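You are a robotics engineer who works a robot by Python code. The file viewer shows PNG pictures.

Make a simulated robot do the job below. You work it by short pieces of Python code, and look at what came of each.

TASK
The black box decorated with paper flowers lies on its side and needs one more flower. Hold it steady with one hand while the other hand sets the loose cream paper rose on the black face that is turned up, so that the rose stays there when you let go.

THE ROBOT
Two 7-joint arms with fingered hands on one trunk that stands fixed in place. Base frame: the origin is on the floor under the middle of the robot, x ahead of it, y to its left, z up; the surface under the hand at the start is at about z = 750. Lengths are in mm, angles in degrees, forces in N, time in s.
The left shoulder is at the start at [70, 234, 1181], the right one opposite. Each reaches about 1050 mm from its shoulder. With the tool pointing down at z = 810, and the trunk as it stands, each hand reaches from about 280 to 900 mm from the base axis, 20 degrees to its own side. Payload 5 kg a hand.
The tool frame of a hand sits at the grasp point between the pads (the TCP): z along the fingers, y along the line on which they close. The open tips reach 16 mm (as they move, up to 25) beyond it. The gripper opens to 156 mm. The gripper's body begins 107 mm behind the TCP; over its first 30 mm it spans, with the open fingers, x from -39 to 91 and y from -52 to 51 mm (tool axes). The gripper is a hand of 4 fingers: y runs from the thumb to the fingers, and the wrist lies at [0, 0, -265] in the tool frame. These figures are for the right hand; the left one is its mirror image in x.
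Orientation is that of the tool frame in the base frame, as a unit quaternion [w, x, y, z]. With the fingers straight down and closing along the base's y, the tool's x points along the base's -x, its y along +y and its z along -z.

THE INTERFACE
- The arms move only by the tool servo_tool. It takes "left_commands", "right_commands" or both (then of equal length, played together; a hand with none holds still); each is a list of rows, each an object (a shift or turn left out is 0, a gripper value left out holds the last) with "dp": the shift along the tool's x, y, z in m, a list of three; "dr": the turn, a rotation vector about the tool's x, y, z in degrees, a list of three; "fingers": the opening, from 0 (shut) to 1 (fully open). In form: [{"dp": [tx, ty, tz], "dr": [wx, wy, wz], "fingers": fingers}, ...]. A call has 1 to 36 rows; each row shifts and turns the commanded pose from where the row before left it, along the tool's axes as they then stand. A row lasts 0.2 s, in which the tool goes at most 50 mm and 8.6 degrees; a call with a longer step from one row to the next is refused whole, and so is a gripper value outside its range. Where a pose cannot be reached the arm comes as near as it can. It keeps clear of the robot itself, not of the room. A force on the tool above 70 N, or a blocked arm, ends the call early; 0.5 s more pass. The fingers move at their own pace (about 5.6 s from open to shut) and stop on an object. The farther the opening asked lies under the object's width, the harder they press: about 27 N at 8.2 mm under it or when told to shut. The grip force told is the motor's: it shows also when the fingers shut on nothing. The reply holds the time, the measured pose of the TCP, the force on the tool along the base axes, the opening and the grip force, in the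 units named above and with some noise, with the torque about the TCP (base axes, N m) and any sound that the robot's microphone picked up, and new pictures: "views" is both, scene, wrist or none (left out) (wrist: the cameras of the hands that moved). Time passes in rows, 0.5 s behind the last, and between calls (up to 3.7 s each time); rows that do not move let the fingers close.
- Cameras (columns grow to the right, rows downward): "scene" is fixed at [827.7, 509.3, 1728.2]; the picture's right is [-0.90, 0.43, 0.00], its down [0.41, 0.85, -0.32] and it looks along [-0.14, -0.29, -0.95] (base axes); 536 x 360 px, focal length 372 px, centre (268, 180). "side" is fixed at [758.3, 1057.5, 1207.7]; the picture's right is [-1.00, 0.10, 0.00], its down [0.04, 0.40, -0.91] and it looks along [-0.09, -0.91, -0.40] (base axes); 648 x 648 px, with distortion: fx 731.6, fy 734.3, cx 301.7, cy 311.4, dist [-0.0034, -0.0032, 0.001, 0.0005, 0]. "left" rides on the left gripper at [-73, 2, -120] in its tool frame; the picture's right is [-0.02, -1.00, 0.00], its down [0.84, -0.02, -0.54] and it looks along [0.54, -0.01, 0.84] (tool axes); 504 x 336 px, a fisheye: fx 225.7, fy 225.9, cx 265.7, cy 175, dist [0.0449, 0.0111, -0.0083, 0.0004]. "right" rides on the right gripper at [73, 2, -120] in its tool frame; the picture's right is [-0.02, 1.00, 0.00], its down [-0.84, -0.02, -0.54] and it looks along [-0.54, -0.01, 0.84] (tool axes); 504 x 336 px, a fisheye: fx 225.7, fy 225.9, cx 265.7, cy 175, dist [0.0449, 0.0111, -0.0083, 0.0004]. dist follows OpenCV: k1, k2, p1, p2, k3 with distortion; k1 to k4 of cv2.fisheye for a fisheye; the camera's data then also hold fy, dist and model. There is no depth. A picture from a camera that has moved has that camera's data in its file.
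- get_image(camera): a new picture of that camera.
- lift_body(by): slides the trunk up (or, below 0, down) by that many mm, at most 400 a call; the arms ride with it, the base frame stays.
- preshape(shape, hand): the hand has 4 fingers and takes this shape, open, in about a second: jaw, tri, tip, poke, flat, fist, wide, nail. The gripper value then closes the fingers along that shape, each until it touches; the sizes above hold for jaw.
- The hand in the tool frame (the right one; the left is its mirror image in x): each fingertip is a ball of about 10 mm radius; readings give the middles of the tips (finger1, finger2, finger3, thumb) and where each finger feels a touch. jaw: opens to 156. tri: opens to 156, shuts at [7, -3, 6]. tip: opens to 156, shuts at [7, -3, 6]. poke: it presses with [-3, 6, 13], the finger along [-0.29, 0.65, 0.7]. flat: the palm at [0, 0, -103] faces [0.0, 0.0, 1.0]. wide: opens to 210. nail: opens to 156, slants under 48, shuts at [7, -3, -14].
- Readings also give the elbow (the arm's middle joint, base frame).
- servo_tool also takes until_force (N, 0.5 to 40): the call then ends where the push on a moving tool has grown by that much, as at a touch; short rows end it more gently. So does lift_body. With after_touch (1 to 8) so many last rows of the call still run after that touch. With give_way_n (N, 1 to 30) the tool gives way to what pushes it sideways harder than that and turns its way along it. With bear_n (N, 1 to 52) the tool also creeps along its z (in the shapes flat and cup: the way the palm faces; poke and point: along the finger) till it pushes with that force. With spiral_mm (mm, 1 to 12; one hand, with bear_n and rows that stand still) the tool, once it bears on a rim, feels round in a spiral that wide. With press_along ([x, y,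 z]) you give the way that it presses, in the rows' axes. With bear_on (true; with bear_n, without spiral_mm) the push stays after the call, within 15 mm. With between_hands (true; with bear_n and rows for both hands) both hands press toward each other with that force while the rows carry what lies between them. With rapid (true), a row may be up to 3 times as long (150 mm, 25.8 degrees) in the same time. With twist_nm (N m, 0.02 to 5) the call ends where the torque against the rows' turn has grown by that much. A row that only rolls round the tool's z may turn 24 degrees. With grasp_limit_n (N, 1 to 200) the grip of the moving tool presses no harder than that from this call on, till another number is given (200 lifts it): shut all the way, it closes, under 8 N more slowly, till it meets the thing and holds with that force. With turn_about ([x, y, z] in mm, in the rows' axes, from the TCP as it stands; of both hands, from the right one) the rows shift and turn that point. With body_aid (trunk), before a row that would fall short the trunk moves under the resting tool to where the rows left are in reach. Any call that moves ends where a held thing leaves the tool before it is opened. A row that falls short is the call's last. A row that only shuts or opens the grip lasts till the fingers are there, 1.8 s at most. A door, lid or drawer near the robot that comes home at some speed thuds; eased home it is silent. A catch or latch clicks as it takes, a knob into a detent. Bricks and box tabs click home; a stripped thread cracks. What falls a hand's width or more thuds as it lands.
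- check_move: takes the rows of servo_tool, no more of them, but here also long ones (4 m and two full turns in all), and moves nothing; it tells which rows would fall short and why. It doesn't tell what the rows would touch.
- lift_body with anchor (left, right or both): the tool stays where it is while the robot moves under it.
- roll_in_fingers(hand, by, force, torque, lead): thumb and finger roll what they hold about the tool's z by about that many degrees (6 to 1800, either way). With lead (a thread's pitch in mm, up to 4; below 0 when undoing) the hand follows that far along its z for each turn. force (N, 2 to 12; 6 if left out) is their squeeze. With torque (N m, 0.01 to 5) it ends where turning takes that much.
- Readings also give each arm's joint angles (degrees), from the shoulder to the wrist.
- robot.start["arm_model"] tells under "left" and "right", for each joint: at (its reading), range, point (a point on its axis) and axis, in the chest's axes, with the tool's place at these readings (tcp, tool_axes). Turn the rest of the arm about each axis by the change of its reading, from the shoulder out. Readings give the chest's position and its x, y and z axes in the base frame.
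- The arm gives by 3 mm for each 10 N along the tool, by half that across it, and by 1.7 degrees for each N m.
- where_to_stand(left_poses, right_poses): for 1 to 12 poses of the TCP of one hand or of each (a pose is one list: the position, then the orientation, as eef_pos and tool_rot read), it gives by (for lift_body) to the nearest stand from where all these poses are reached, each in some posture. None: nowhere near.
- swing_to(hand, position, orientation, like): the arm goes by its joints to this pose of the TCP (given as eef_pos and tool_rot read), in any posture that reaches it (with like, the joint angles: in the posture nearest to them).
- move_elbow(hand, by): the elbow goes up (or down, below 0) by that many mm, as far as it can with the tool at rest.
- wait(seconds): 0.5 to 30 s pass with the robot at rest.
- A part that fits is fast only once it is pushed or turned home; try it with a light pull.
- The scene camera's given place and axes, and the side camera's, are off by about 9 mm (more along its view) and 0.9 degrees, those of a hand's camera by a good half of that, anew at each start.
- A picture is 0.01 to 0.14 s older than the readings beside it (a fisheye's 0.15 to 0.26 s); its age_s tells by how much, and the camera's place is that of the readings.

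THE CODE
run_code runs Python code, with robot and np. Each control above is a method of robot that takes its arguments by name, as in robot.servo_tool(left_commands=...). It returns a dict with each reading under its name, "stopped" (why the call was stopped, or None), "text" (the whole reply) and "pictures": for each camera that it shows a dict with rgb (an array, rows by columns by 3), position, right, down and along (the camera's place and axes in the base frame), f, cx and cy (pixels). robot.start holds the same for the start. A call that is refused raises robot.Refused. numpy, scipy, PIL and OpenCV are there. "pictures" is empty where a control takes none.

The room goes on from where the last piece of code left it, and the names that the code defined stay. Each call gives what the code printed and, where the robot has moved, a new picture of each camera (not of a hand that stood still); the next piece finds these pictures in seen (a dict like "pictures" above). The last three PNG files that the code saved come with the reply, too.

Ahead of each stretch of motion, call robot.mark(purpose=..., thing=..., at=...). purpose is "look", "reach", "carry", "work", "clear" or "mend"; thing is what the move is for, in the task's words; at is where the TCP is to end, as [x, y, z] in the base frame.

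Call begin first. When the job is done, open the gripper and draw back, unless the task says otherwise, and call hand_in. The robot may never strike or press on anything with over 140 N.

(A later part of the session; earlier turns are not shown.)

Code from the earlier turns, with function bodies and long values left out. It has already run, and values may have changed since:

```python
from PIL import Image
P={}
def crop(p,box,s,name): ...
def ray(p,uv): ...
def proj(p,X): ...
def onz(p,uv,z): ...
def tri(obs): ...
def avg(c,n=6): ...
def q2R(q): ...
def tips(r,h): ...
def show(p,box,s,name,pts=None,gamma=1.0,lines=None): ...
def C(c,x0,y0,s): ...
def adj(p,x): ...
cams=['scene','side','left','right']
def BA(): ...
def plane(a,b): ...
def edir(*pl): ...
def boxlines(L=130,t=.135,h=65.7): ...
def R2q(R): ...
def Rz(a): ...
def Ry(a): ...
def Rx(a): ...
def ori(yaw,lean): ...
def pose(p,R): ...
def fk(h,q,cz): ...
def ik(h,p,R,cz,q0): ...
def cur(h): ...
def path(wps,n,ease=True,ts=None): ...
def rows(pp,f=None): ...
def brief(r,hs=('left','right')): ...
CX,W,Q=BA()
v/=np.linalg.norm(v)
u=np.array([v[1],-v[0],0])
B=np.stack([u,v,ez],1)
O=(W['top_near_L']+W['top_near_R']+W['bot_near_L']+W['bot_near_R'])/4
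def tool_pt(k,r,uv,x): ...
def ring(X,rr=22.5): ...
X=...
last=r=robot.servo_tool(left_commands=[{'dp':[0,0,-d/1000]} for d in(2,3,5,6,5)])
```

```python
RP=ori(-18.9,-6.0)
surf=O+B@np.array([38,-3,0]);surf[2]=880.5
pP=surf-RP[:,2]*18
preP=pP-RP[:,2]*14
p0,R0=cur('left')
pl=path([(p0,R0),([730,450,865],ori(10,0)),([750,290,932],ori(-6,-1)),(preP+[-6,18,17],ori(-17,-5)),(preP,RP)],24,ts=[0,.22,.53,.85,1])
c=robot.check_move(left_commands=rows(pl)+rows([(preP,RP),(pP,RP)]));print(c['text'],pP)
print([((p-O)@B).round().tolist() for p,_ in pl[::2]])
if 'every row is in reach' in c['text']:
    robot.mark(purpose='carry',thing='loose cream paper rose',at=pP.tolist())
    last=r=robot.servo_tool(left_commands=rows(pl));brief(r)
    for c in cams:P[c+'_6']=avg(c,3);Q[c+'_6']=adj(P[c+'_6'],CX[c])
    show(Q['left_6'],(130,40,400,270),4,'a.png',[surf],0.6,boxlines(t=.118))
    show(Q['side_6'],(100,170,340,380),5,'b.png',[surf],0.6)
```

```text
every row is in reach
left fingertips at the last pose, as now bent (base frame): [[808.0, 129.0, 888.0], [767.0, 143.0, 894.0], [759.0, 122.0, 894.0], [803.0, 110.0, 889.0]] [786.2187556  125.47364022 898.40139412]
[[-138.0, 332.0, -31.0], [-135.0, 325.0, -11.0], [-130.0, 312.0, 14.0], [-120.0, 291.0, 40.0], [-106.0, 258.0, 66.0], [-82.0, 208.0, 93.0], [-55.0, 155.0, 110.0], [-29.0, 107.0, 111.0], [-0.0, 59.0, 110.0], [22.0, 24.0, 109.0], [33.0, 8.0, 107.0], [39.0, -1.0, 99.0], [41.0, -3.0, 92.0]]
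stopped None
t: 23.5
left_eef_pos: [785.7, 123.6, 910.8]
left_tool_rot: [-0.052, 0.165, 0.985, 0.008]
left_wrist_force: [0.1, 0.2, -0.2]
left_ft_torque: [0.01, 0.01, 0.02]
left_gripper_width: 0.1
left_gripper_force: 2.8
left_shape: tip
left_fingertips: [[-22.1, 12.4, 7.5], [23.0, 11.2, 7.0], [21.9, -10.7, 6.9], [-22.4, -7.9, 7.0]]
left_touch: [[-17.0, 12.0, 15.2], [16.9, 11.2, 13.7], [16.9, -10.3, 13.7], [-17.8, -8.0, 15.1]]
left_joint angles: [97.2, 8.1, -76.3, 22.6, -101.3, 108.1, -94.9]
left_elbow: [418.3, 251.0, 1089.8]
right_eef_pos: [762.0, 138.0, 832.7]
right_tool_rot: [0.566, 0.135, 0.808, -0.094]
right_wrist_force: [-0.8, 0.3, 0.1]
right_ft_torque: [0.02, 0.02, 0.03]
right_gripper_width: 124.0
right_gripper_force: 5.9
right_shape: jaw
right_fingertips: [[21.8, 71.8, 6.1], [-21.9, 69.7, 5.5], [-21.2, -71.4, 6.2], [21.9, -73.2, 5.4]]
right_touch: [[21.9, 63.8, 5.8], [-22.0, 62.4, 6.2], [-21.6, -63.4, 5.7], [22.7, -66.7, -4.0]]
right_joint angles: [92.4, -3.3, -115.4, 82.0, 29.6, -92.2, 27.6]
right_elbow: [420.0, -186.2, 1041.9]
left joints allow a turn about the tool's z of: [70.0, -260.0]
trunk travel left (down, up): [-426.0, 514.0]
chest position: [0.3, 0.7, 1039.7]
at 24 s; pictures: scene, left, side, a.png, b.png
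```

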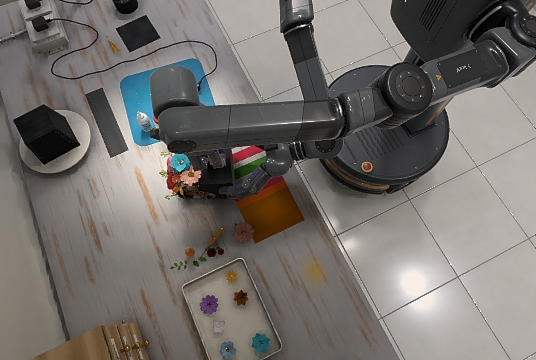

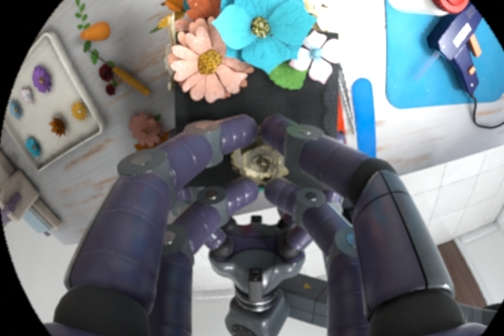

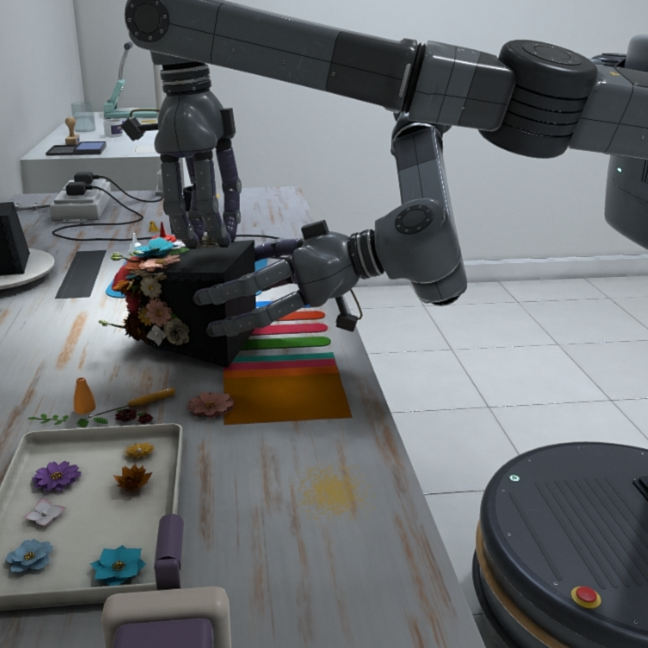

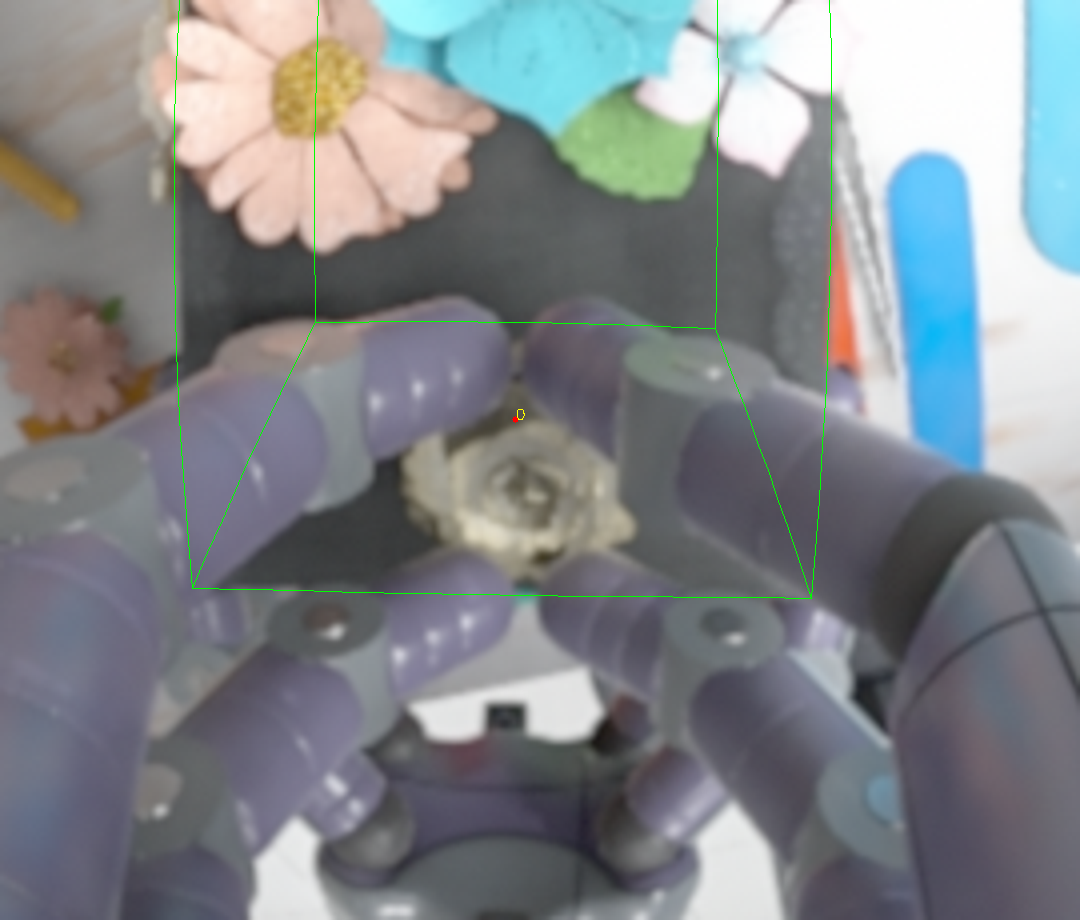

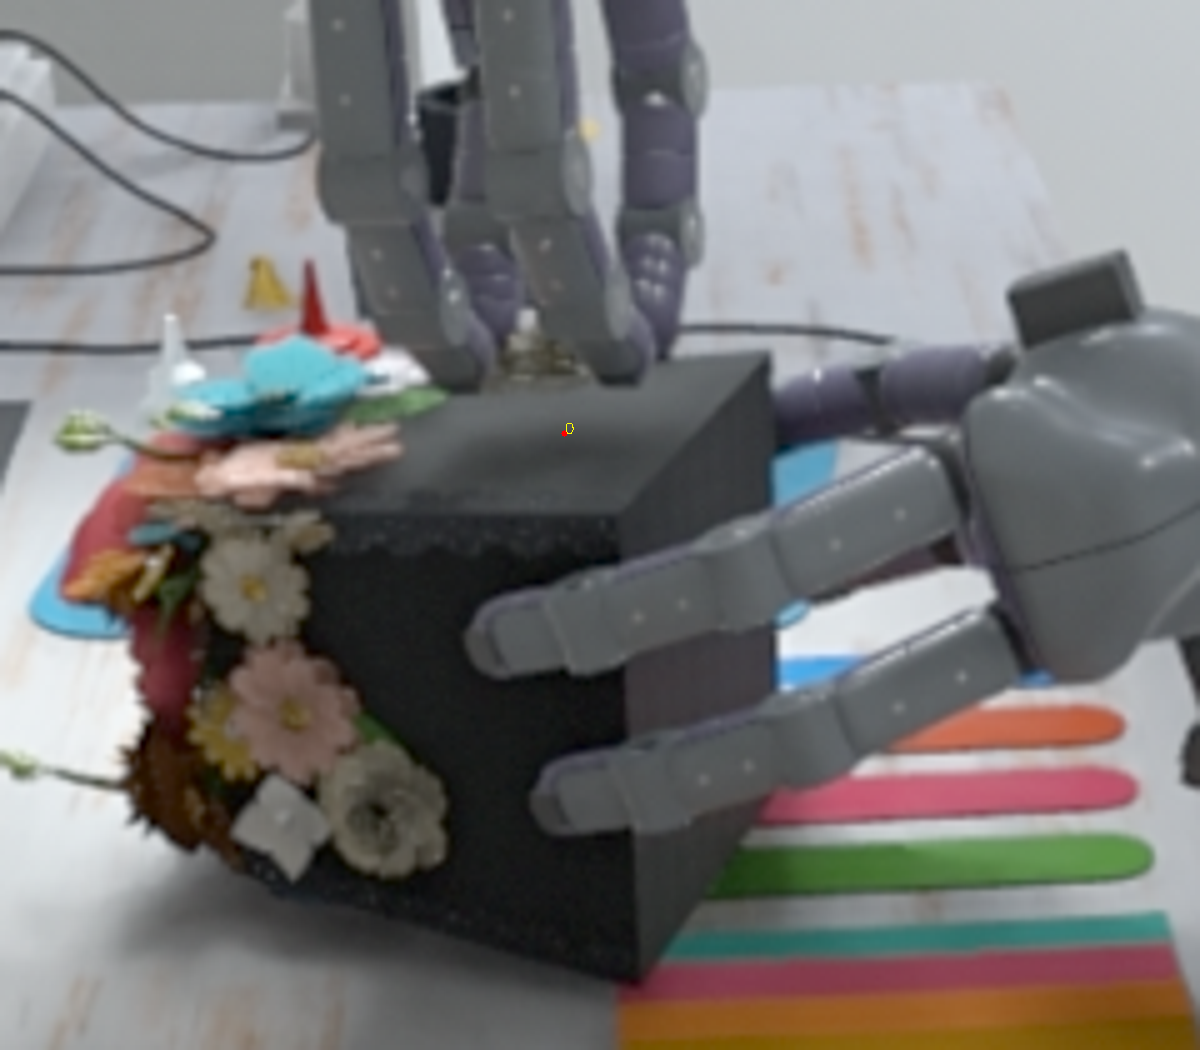

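```python
robot.mark(purpose='carry',thing='loose cream paper rose',at=(pP+3*u).tolist())
last=r=robot.servo_tool(left_commands=[{'dp':[-.0015,0,.004]}]*2+[{'dp':[0,0,.001]}]*11,until_force=2.0);brief(r)
for c in ['left','side']:P[c+'_7']=avg(c,3);Q[c+'_7']=adj(P[c+'_7'],CX[c])
show(Q['left_7'],(130,40,400,270),4,'a.png',[surf],0.6)
show(Q['side_7'],(130,190,280,320),7,'b.png',None,0.6)
```

```text
stopped stopped in row 9 (left hand): the force on the tool changed by as much as was asked; the commanded pose now lies on the row's line, as far along as the tool got
t: 25.9
left_eef_pos: [788.3, 124.6, 898.2]
left_tool_rot: [-0.052, 0.164, 0.985, 0.006]
left_wrist_force: [-0.3, -0.2, 1.6]
left_ft_torque: [0.02, 0.02, -0.01]
left_gripper_width: 0.1
left_gripper_force: 3.2
left_shape: tip
left_fingertips: [[-22.1, 12.4, 7.5], [23.0, 11.2, 7.0], [21.9, -10.7, 6.9], [-22.4, -7.9, 7.0]]
left_touch: [[-17.9, 10.9, 15.2], [16.6, 10.4, 14.1], [16.7, -9.0, 13.8], [-17.8, -7.8, 15.1]]
left_joint angles: [96.2, 8.5, -76.5, 23.2, -101.3, 107.1, -94.8]
left_elbow: [418.1, 253.4, 1085.7]
right_eef_pos: [761.9, 137.9, 832.7]
right_tool_rot: [0.566, 0.135, 0.808, -0.094]
right_wrist_force: [0.1, 0.5, 0.6]
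right_ft_torque: [0.03, 0.02, 0.0]
right_gripper_width: 124.0
right_gripper_force: 5.8
right_shape: jaw
right_fingertips: [[21.8, 71.8, 6.1], [-21.9, 69.7, 5.5], [-21.2, -71.4, 6.2], [21.9, -73.2, 5.4]]
right_touch: [[22.5, 64.3, 6.5], [-21.2, 63.3, 6.2], [-21.7, -63.2, 6.3], [21.8, -66.3, -4.0]]
right_joint angles: [92.4, -3.3, -115.4, 82.0, 29.6, -92.2, 27.6]
right_elbow: [420.0, -186.2, 1041.9]
left joints allow a turn about the tool's z of: [70.0, -260.0]
trunk travel left (down, up): [-426.0, 514.0]
chest position: [0.2, 0.8, 1039.7]
stopped in row 9 (left hand): the force on the tool changed by as much as was asked; the commanded pose now lies on the row's line, as far along as the tool got
at 26 s; pictures: scene, left, side, a.png, b.png
```

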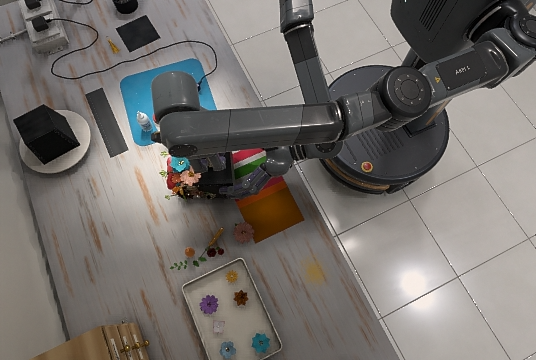

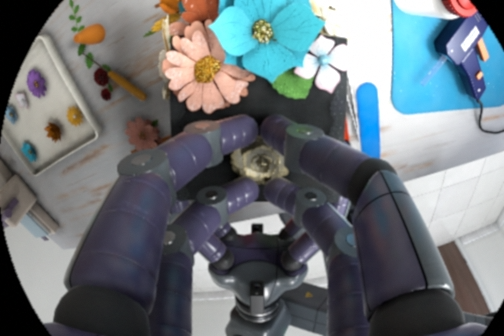

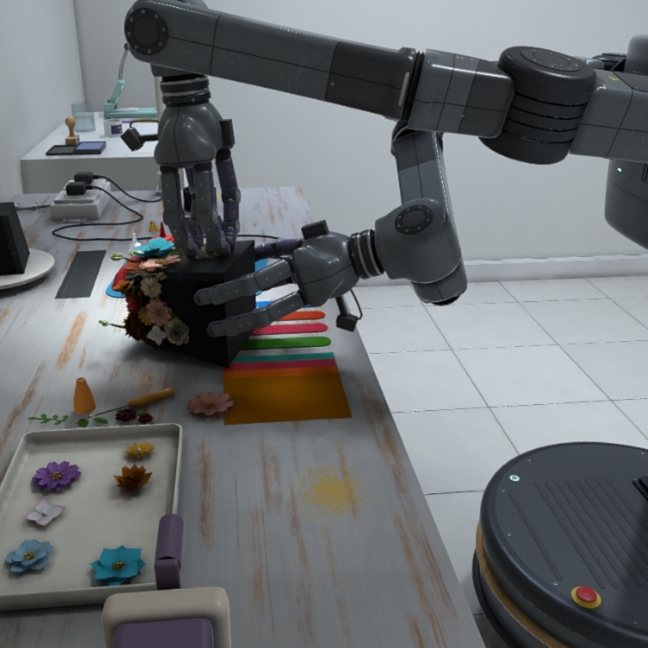

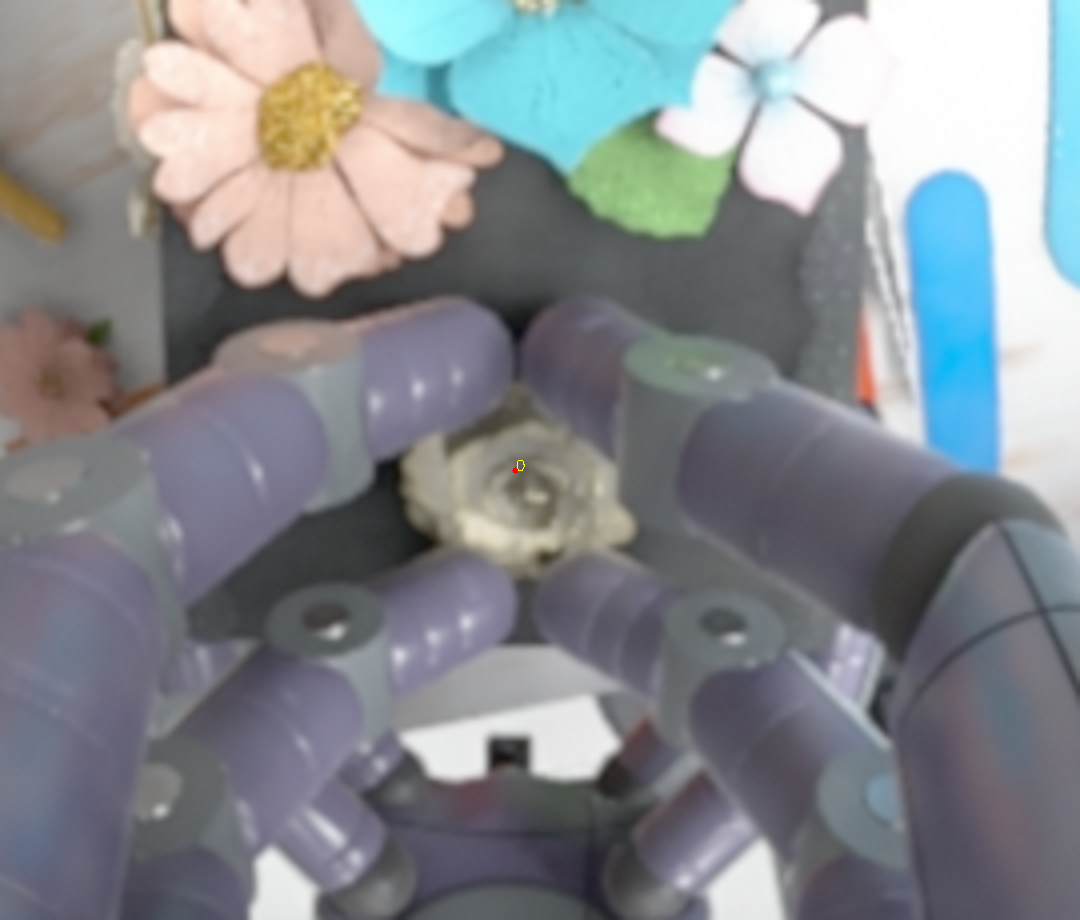

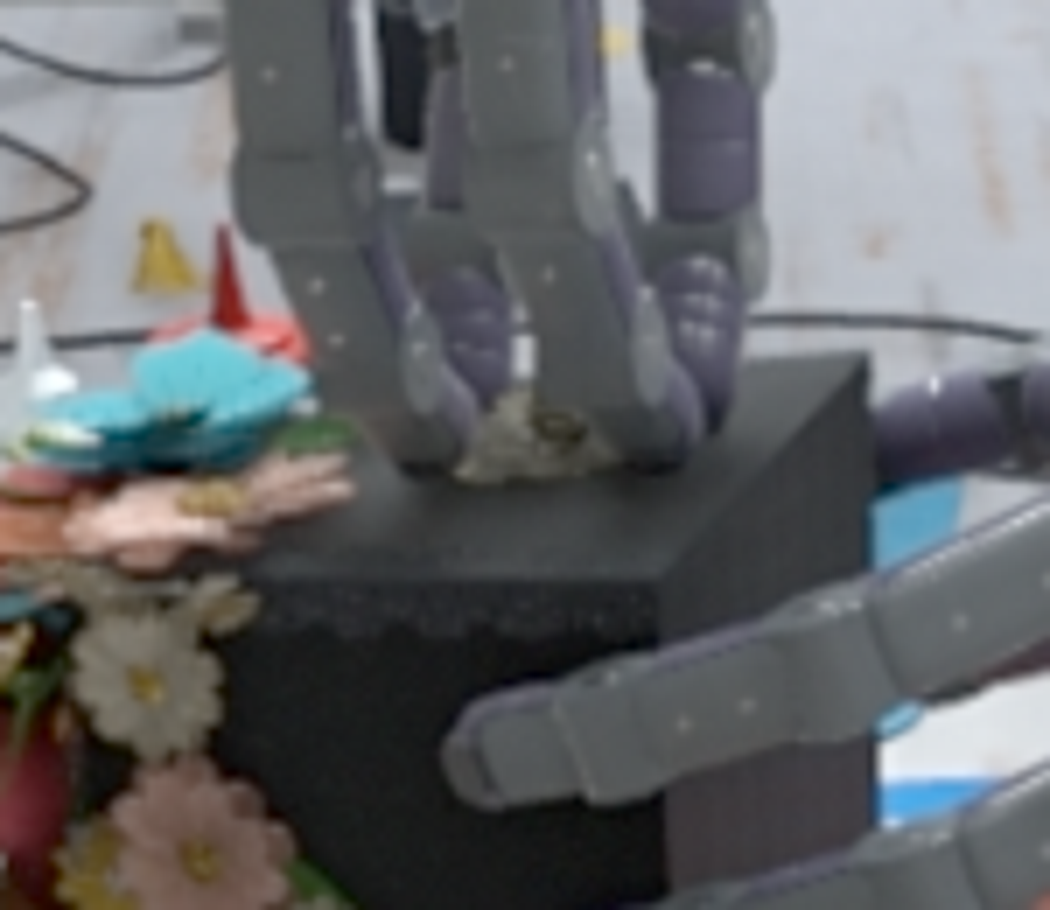

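```python
endL=np.array([715,300,1010.])
robot.mark(purpose='clear',thing='cream paper rose',at=endL.tolist())
last=r=robot.servo_tool(left_commands=[{'fingers':0.22},{'dp':[0,0,-.001]},{'dp':[0,0,-.002]}]);brief(r,['left'])
if r['left_gripper_width']>28 and 'left_touch' not in r:
    p0,R0=cur('left')
    pl=path([(p0,R0),(p0+[0,0,36],ori(-18.9,-4)),(p0+[-14,32,78],ori(-15,0)),(endL,ori(0,10))],13,ts=[0,.3,.55,1])
    c=robot.check_move(left_commands=rows(pl));print(c['text'])
    if 'every row is in reach' in c['text']:
        last=r=robot.servo_tool(left_commands=rows(pl));brief(r)
for c in ['scene','side']:P[c+'_8']=avg(c,3);Q[c+'_8']=adj(P[c+'_8'],CX[c])
show(Q['scene_8'],(150,115,270,215),8,'a.png',None,0.7)
show(Q['side_8'],(130,190,280,320),7,'b.png',None,0.6)
```

```text
stopped None
t: 27.4
left_eef_pos: [786.5, 123.9, 901.6]
left_tool_rot: [-0.049, 0.164, 0.985, 0.007]
left_wrist_force: [-0.1, 0.3, -0.7]
left_ft_torque: [-0.01, 0.04, 0.0]
left_gripper_width: 34.6
left_gripper_force: 0.1
left_shape: tip
left_fingertips: [[-21.9, 26.6, 5.7], [21.8, 26.6, 6.1], [23.1, -27.4, 6.8], [-21.7, -27.6, 6.1]]
left_joint angles: [96.5, 8.1, -76.5, 22.6, -101.3, 107.3, -95.0]
left_elbow: [418.0, 253.1, 1089.8]
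left joints allow a turn about the tool's z of: [70.0, -260.0]
trunk travel left (down, up): [-426.0, 514.0]
chest position: [0.2, 0.8, 1039.7]
every row is in reach
left fingertips at the last pose, as now bent (base frame): [[740.0, 327.0, 1009.0], [697.0, 327.0, 1002.0], [697.0, 273.0, 1001.0], [740.0, 273.0, 1009.0]]
stopped None
t: 30.5
left_eef_pos: [716.3, 300.4, 1011.6]
left_tool_rot: [0.086, 0.002, 0.996, 0.003]
left_wrist_force: [-0.9, 0.7, 0.3]
left_ft_torque: [-0.01, -0.01, -0.02]
left_gripper_width: 34.6
left_gripper_force: 0.1
left_shape: tip
left_fingertips: [[-21.9, 26.6, 5.7], [21.8, 26.6, 6.1], [23.1, -27.4, 6.8], [-21.7, -27.6, 6.1]]
left_joint angles: [98.7, 47.0, -70.4, 68.3, -98.3, 107.2, -70.5]
left_elbow: [327.3, 469.7, 1090.3]
right_eef_pos: [762.0, 138.0, 832.6]
right_tool_rot: [0.566, 0.135, 0.808, -0.094]
right_wrist_force: [-0.8, 0.6, -0.3]
right_ft_torque: [0.02, -0.02, 0.01]
right_gripper_width: 124.0
right_gripper_force: 5.9
right_shape: jaw
right_fingertips: [[21.8, 71.8, 6.1], [-21.9, 69.7, 5.5], [-21.2, -71.4, 6.2], [21.9, -73.2, 5.4]]
right_touch: [[22.8, 63.9, 6.8], [-22.4, 62.3, 5.8], [-21.8, -63.2, 5.9], [22.3, -66.1, -3.5]]
right_joint angles: [92.4, -3.3, -115.3, 82.0, 29.6, -92.2, 27.6]
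right_elbow: [420.0, -186.2, 1041.9]
left joints allow a turn about the tool's z of: [100.0, -240.0]
trunk travel left (down, up): [-426.0, 514.0]
chest position: [0.3, 0.9, 1039.7]
at 30 s; pictures: scene, left, side, a.png, b.png
```

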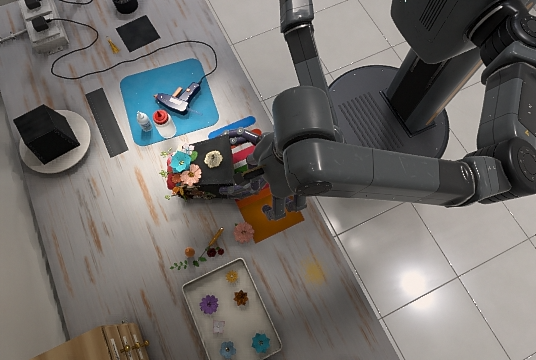

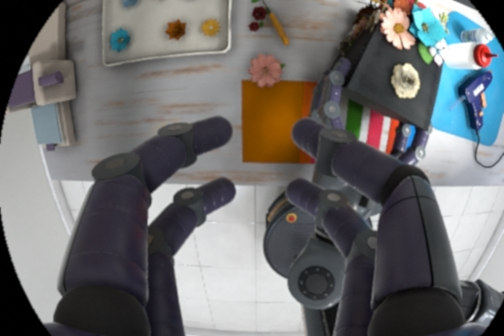

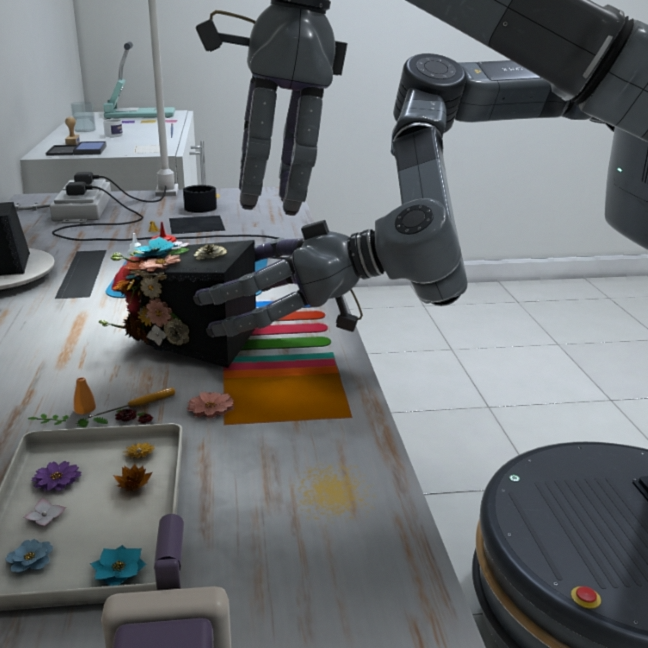

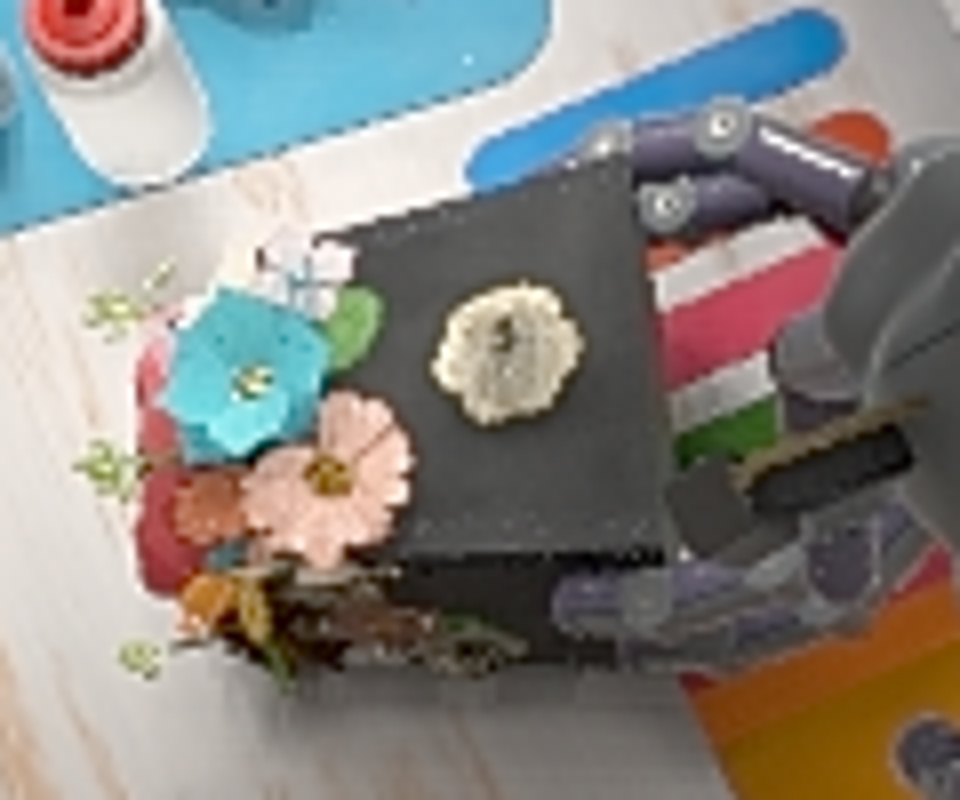

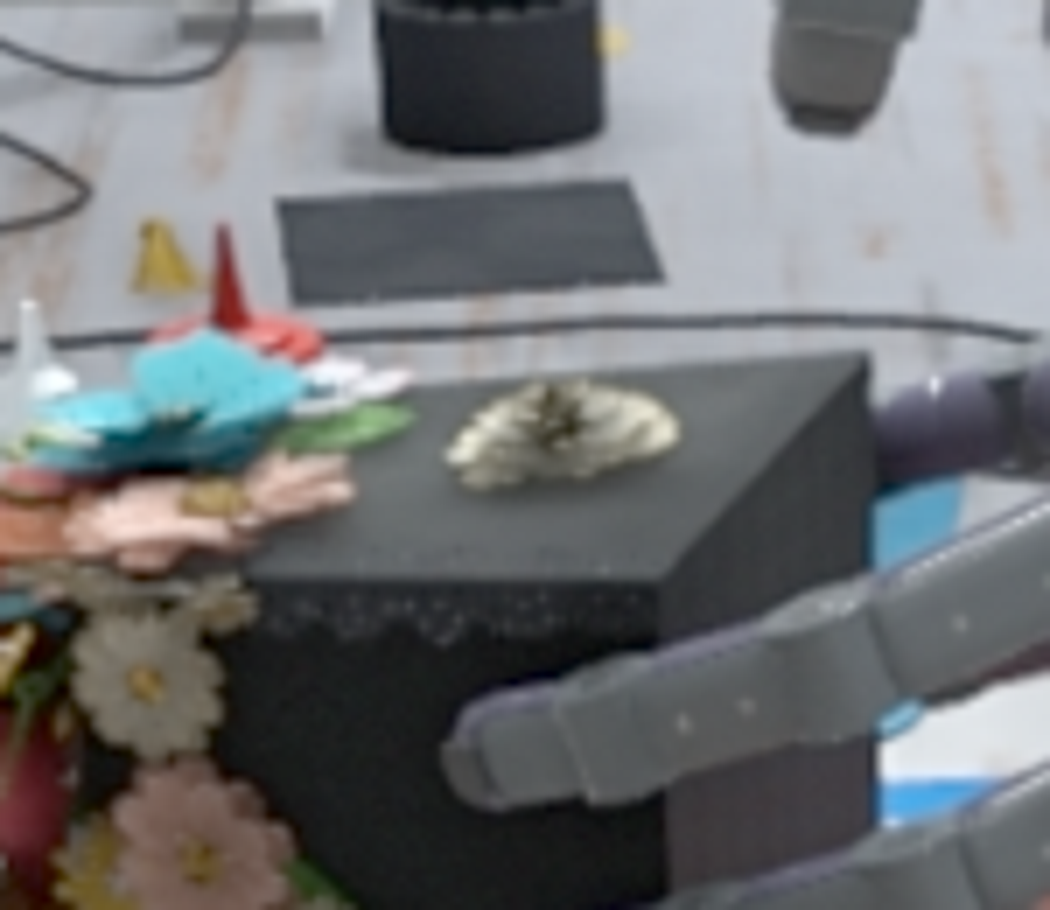

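```python
p0,R0=cur('right')
endR=p0-R0[:,2]*135-v*35
pr=path([(p0,R0),(p0-R0[:,2]*50,R0),(endR,R0)],10,ts=[0,.45,1])
# keep the first part exactly along the fingers
pr=[]
for s_ in np.linspace(0,1,11):
    e=0.4*s_+0.6*(3*s_**2-2*s_**3);d=135*e
    pr.append((p0-R0[:,2]*d-v*35*max(0,(d-50)/85)**2,R0))
cmd=[{'fingers':1.0}]+rows(pr)
c=robot.check_move(right_commands=cmd);print(c['text'])
if 'every row is in reach' in c['text']:
    robot.mark(purpose='clear',thing='black box',at=endR.tolist())
    last=r=robot.servo_tool(right_commands=cmd);brief(r)
for c in ['scene','side','left']:P[c+'_9']=avg(c,4);Q[c+'_9']=adj(P[c+'_9'],CX[c])
def cen(p):
    g=p['rgb'][146:171,202:226].mean(2);w=np.clip(g-120,0,40);yy,xx=np.mgrid[146:171,202:226];return onz(p,((xx*w).sum()/w.sum(),(yy*w).sum()/w.sum()),886).round(1)
print(cen(Q['scene_8']),cen(Q['scene_9']))
show(Q['scene_9'],(150,115,270,215),8,'a.png',None,0.7,boxlines(t=.118)[:4])
Image.fromarray(np.hstack([P['side']['rgb'],P['side_9']['rgb']]).astype(np.uint8)).save('b.png')
```

```text
every row is in reach
right fingertips at the last pose, as now bent (base frame): [[651.0, 214.0, 856.0], [665.0, 207.0, 898.0], [619.0, 74.0, 897.0], [604.0, 77.0, 856.0]]
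stopped None
t: 34.1
left_eef_pos: [716.4, 300.3, 1011.1]
left_tool_rot: [0.085, 0.002, 0.996, 0.003]
left_wrist_force: [0.3, 0.1, 0.2]
left_ft_torque: [-0.01, 0.0, 0.0]
left_gripper_width: 34.6
left_gripper_force: 0.1
left_shape: tip
left_fingertips: [[-21.9, 26.6, 5.7], [21.8, 26.6, 6.1], [23.1, -27.4, 6.8], [-21.7, -27.6, 6.1]]
left_joint angles: [99.1, 46.7, -70.4, 67.8, -98.3, 107.6, -70.7]
left_elbow: [328.2, 468.6, 1088.8]
right_eef_pos: [629.1, 146.6, 877.7]
right_tool_rot: [0.566, 0.135, 0.808, -0.094]
right_wrist_force: [0.5, 0.2, -0.6]
right_ft_torque: [-0.03, -0.04, -0.01]
right_gripper_width: 155.3
right_gripper_force: 0.1
right_shape: jaw
right_fingertips: [[21.8, 87.3, 6.0], [-21.7, 86.3, 5.0], [-21.5, -86.6, 5.9], [22.1, -88.2, 5.8]]
right_joint angles: [94.9, -1.2, -109.0, 102.7, 32.1, -110.5, 31.4]
right_elbow: [419.7, -196.3, 1054.8]
right joints allow a turn about the tool's z of: [190.0, -210.0]
trunk travel left (down, up): [-426.0, 514.0]
chest position: [0.0, 0.7, 1036.0]
[787.3 124.  886. ] [787.8 124.9 886. ]
at 34 s; pictures: scene, right, side, a.png, b.png
```

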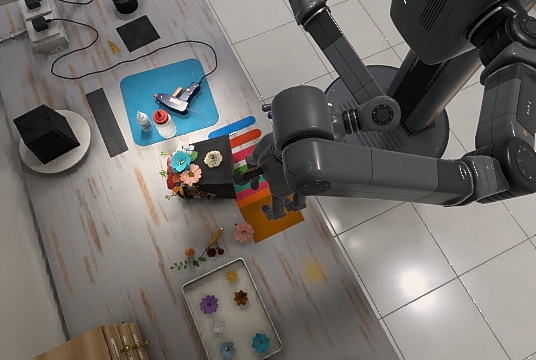

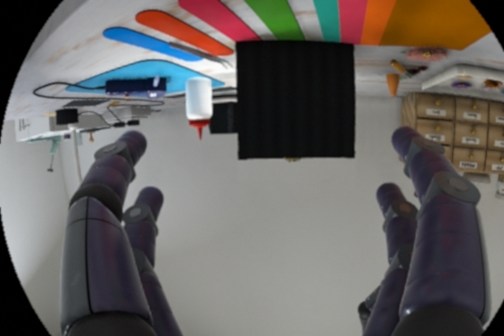

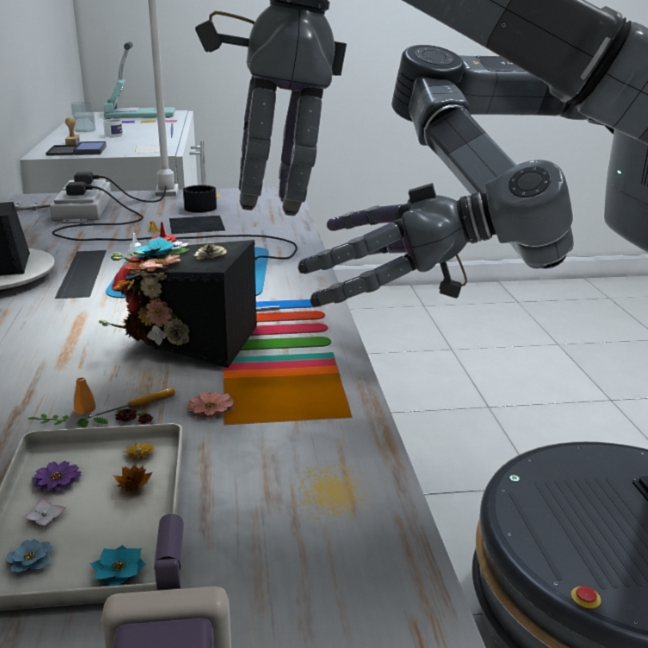

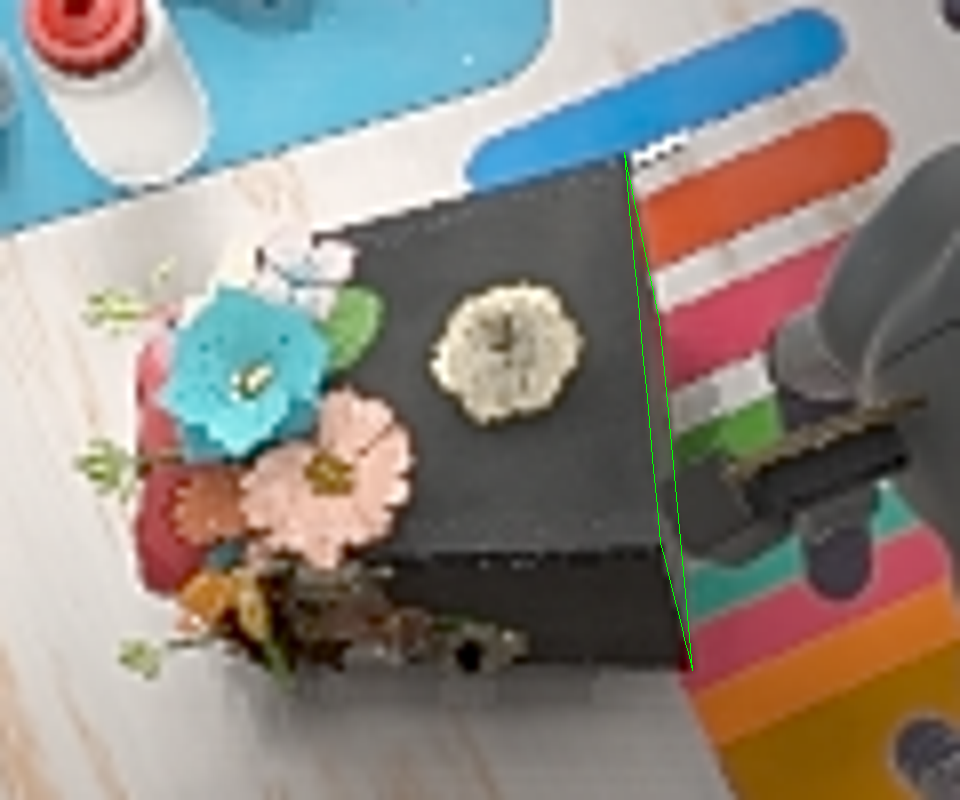

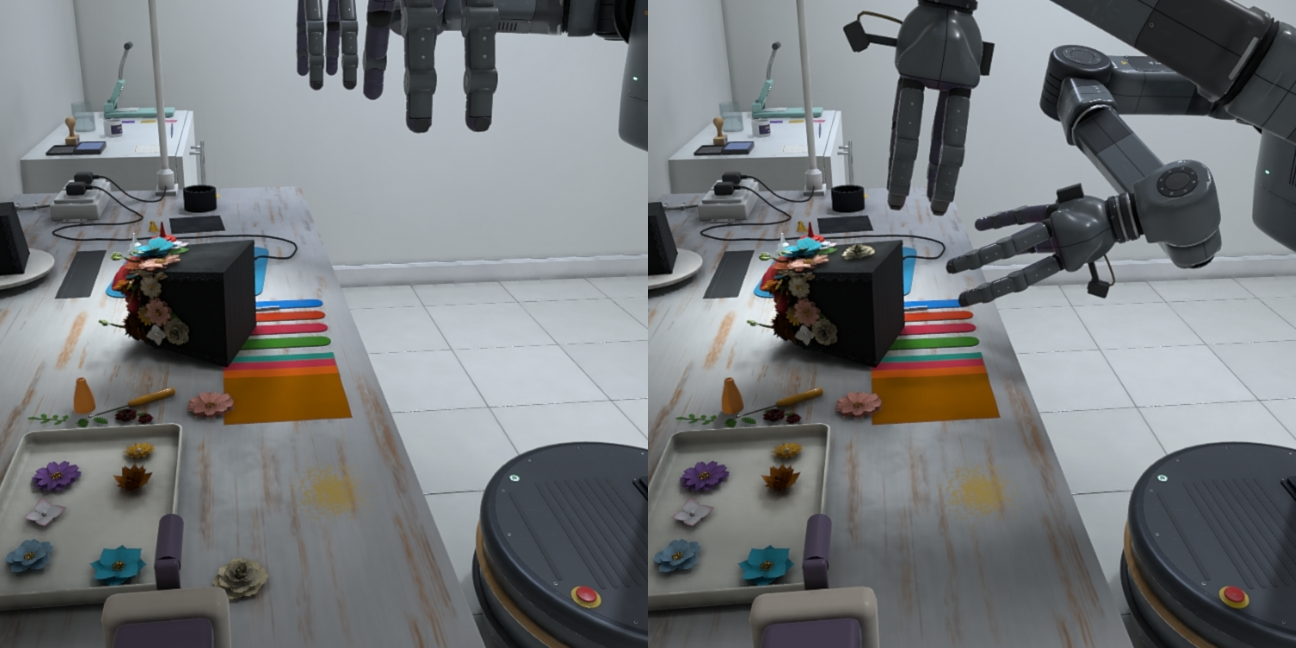

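Request:
hand_in()

```text
Handed in.
```

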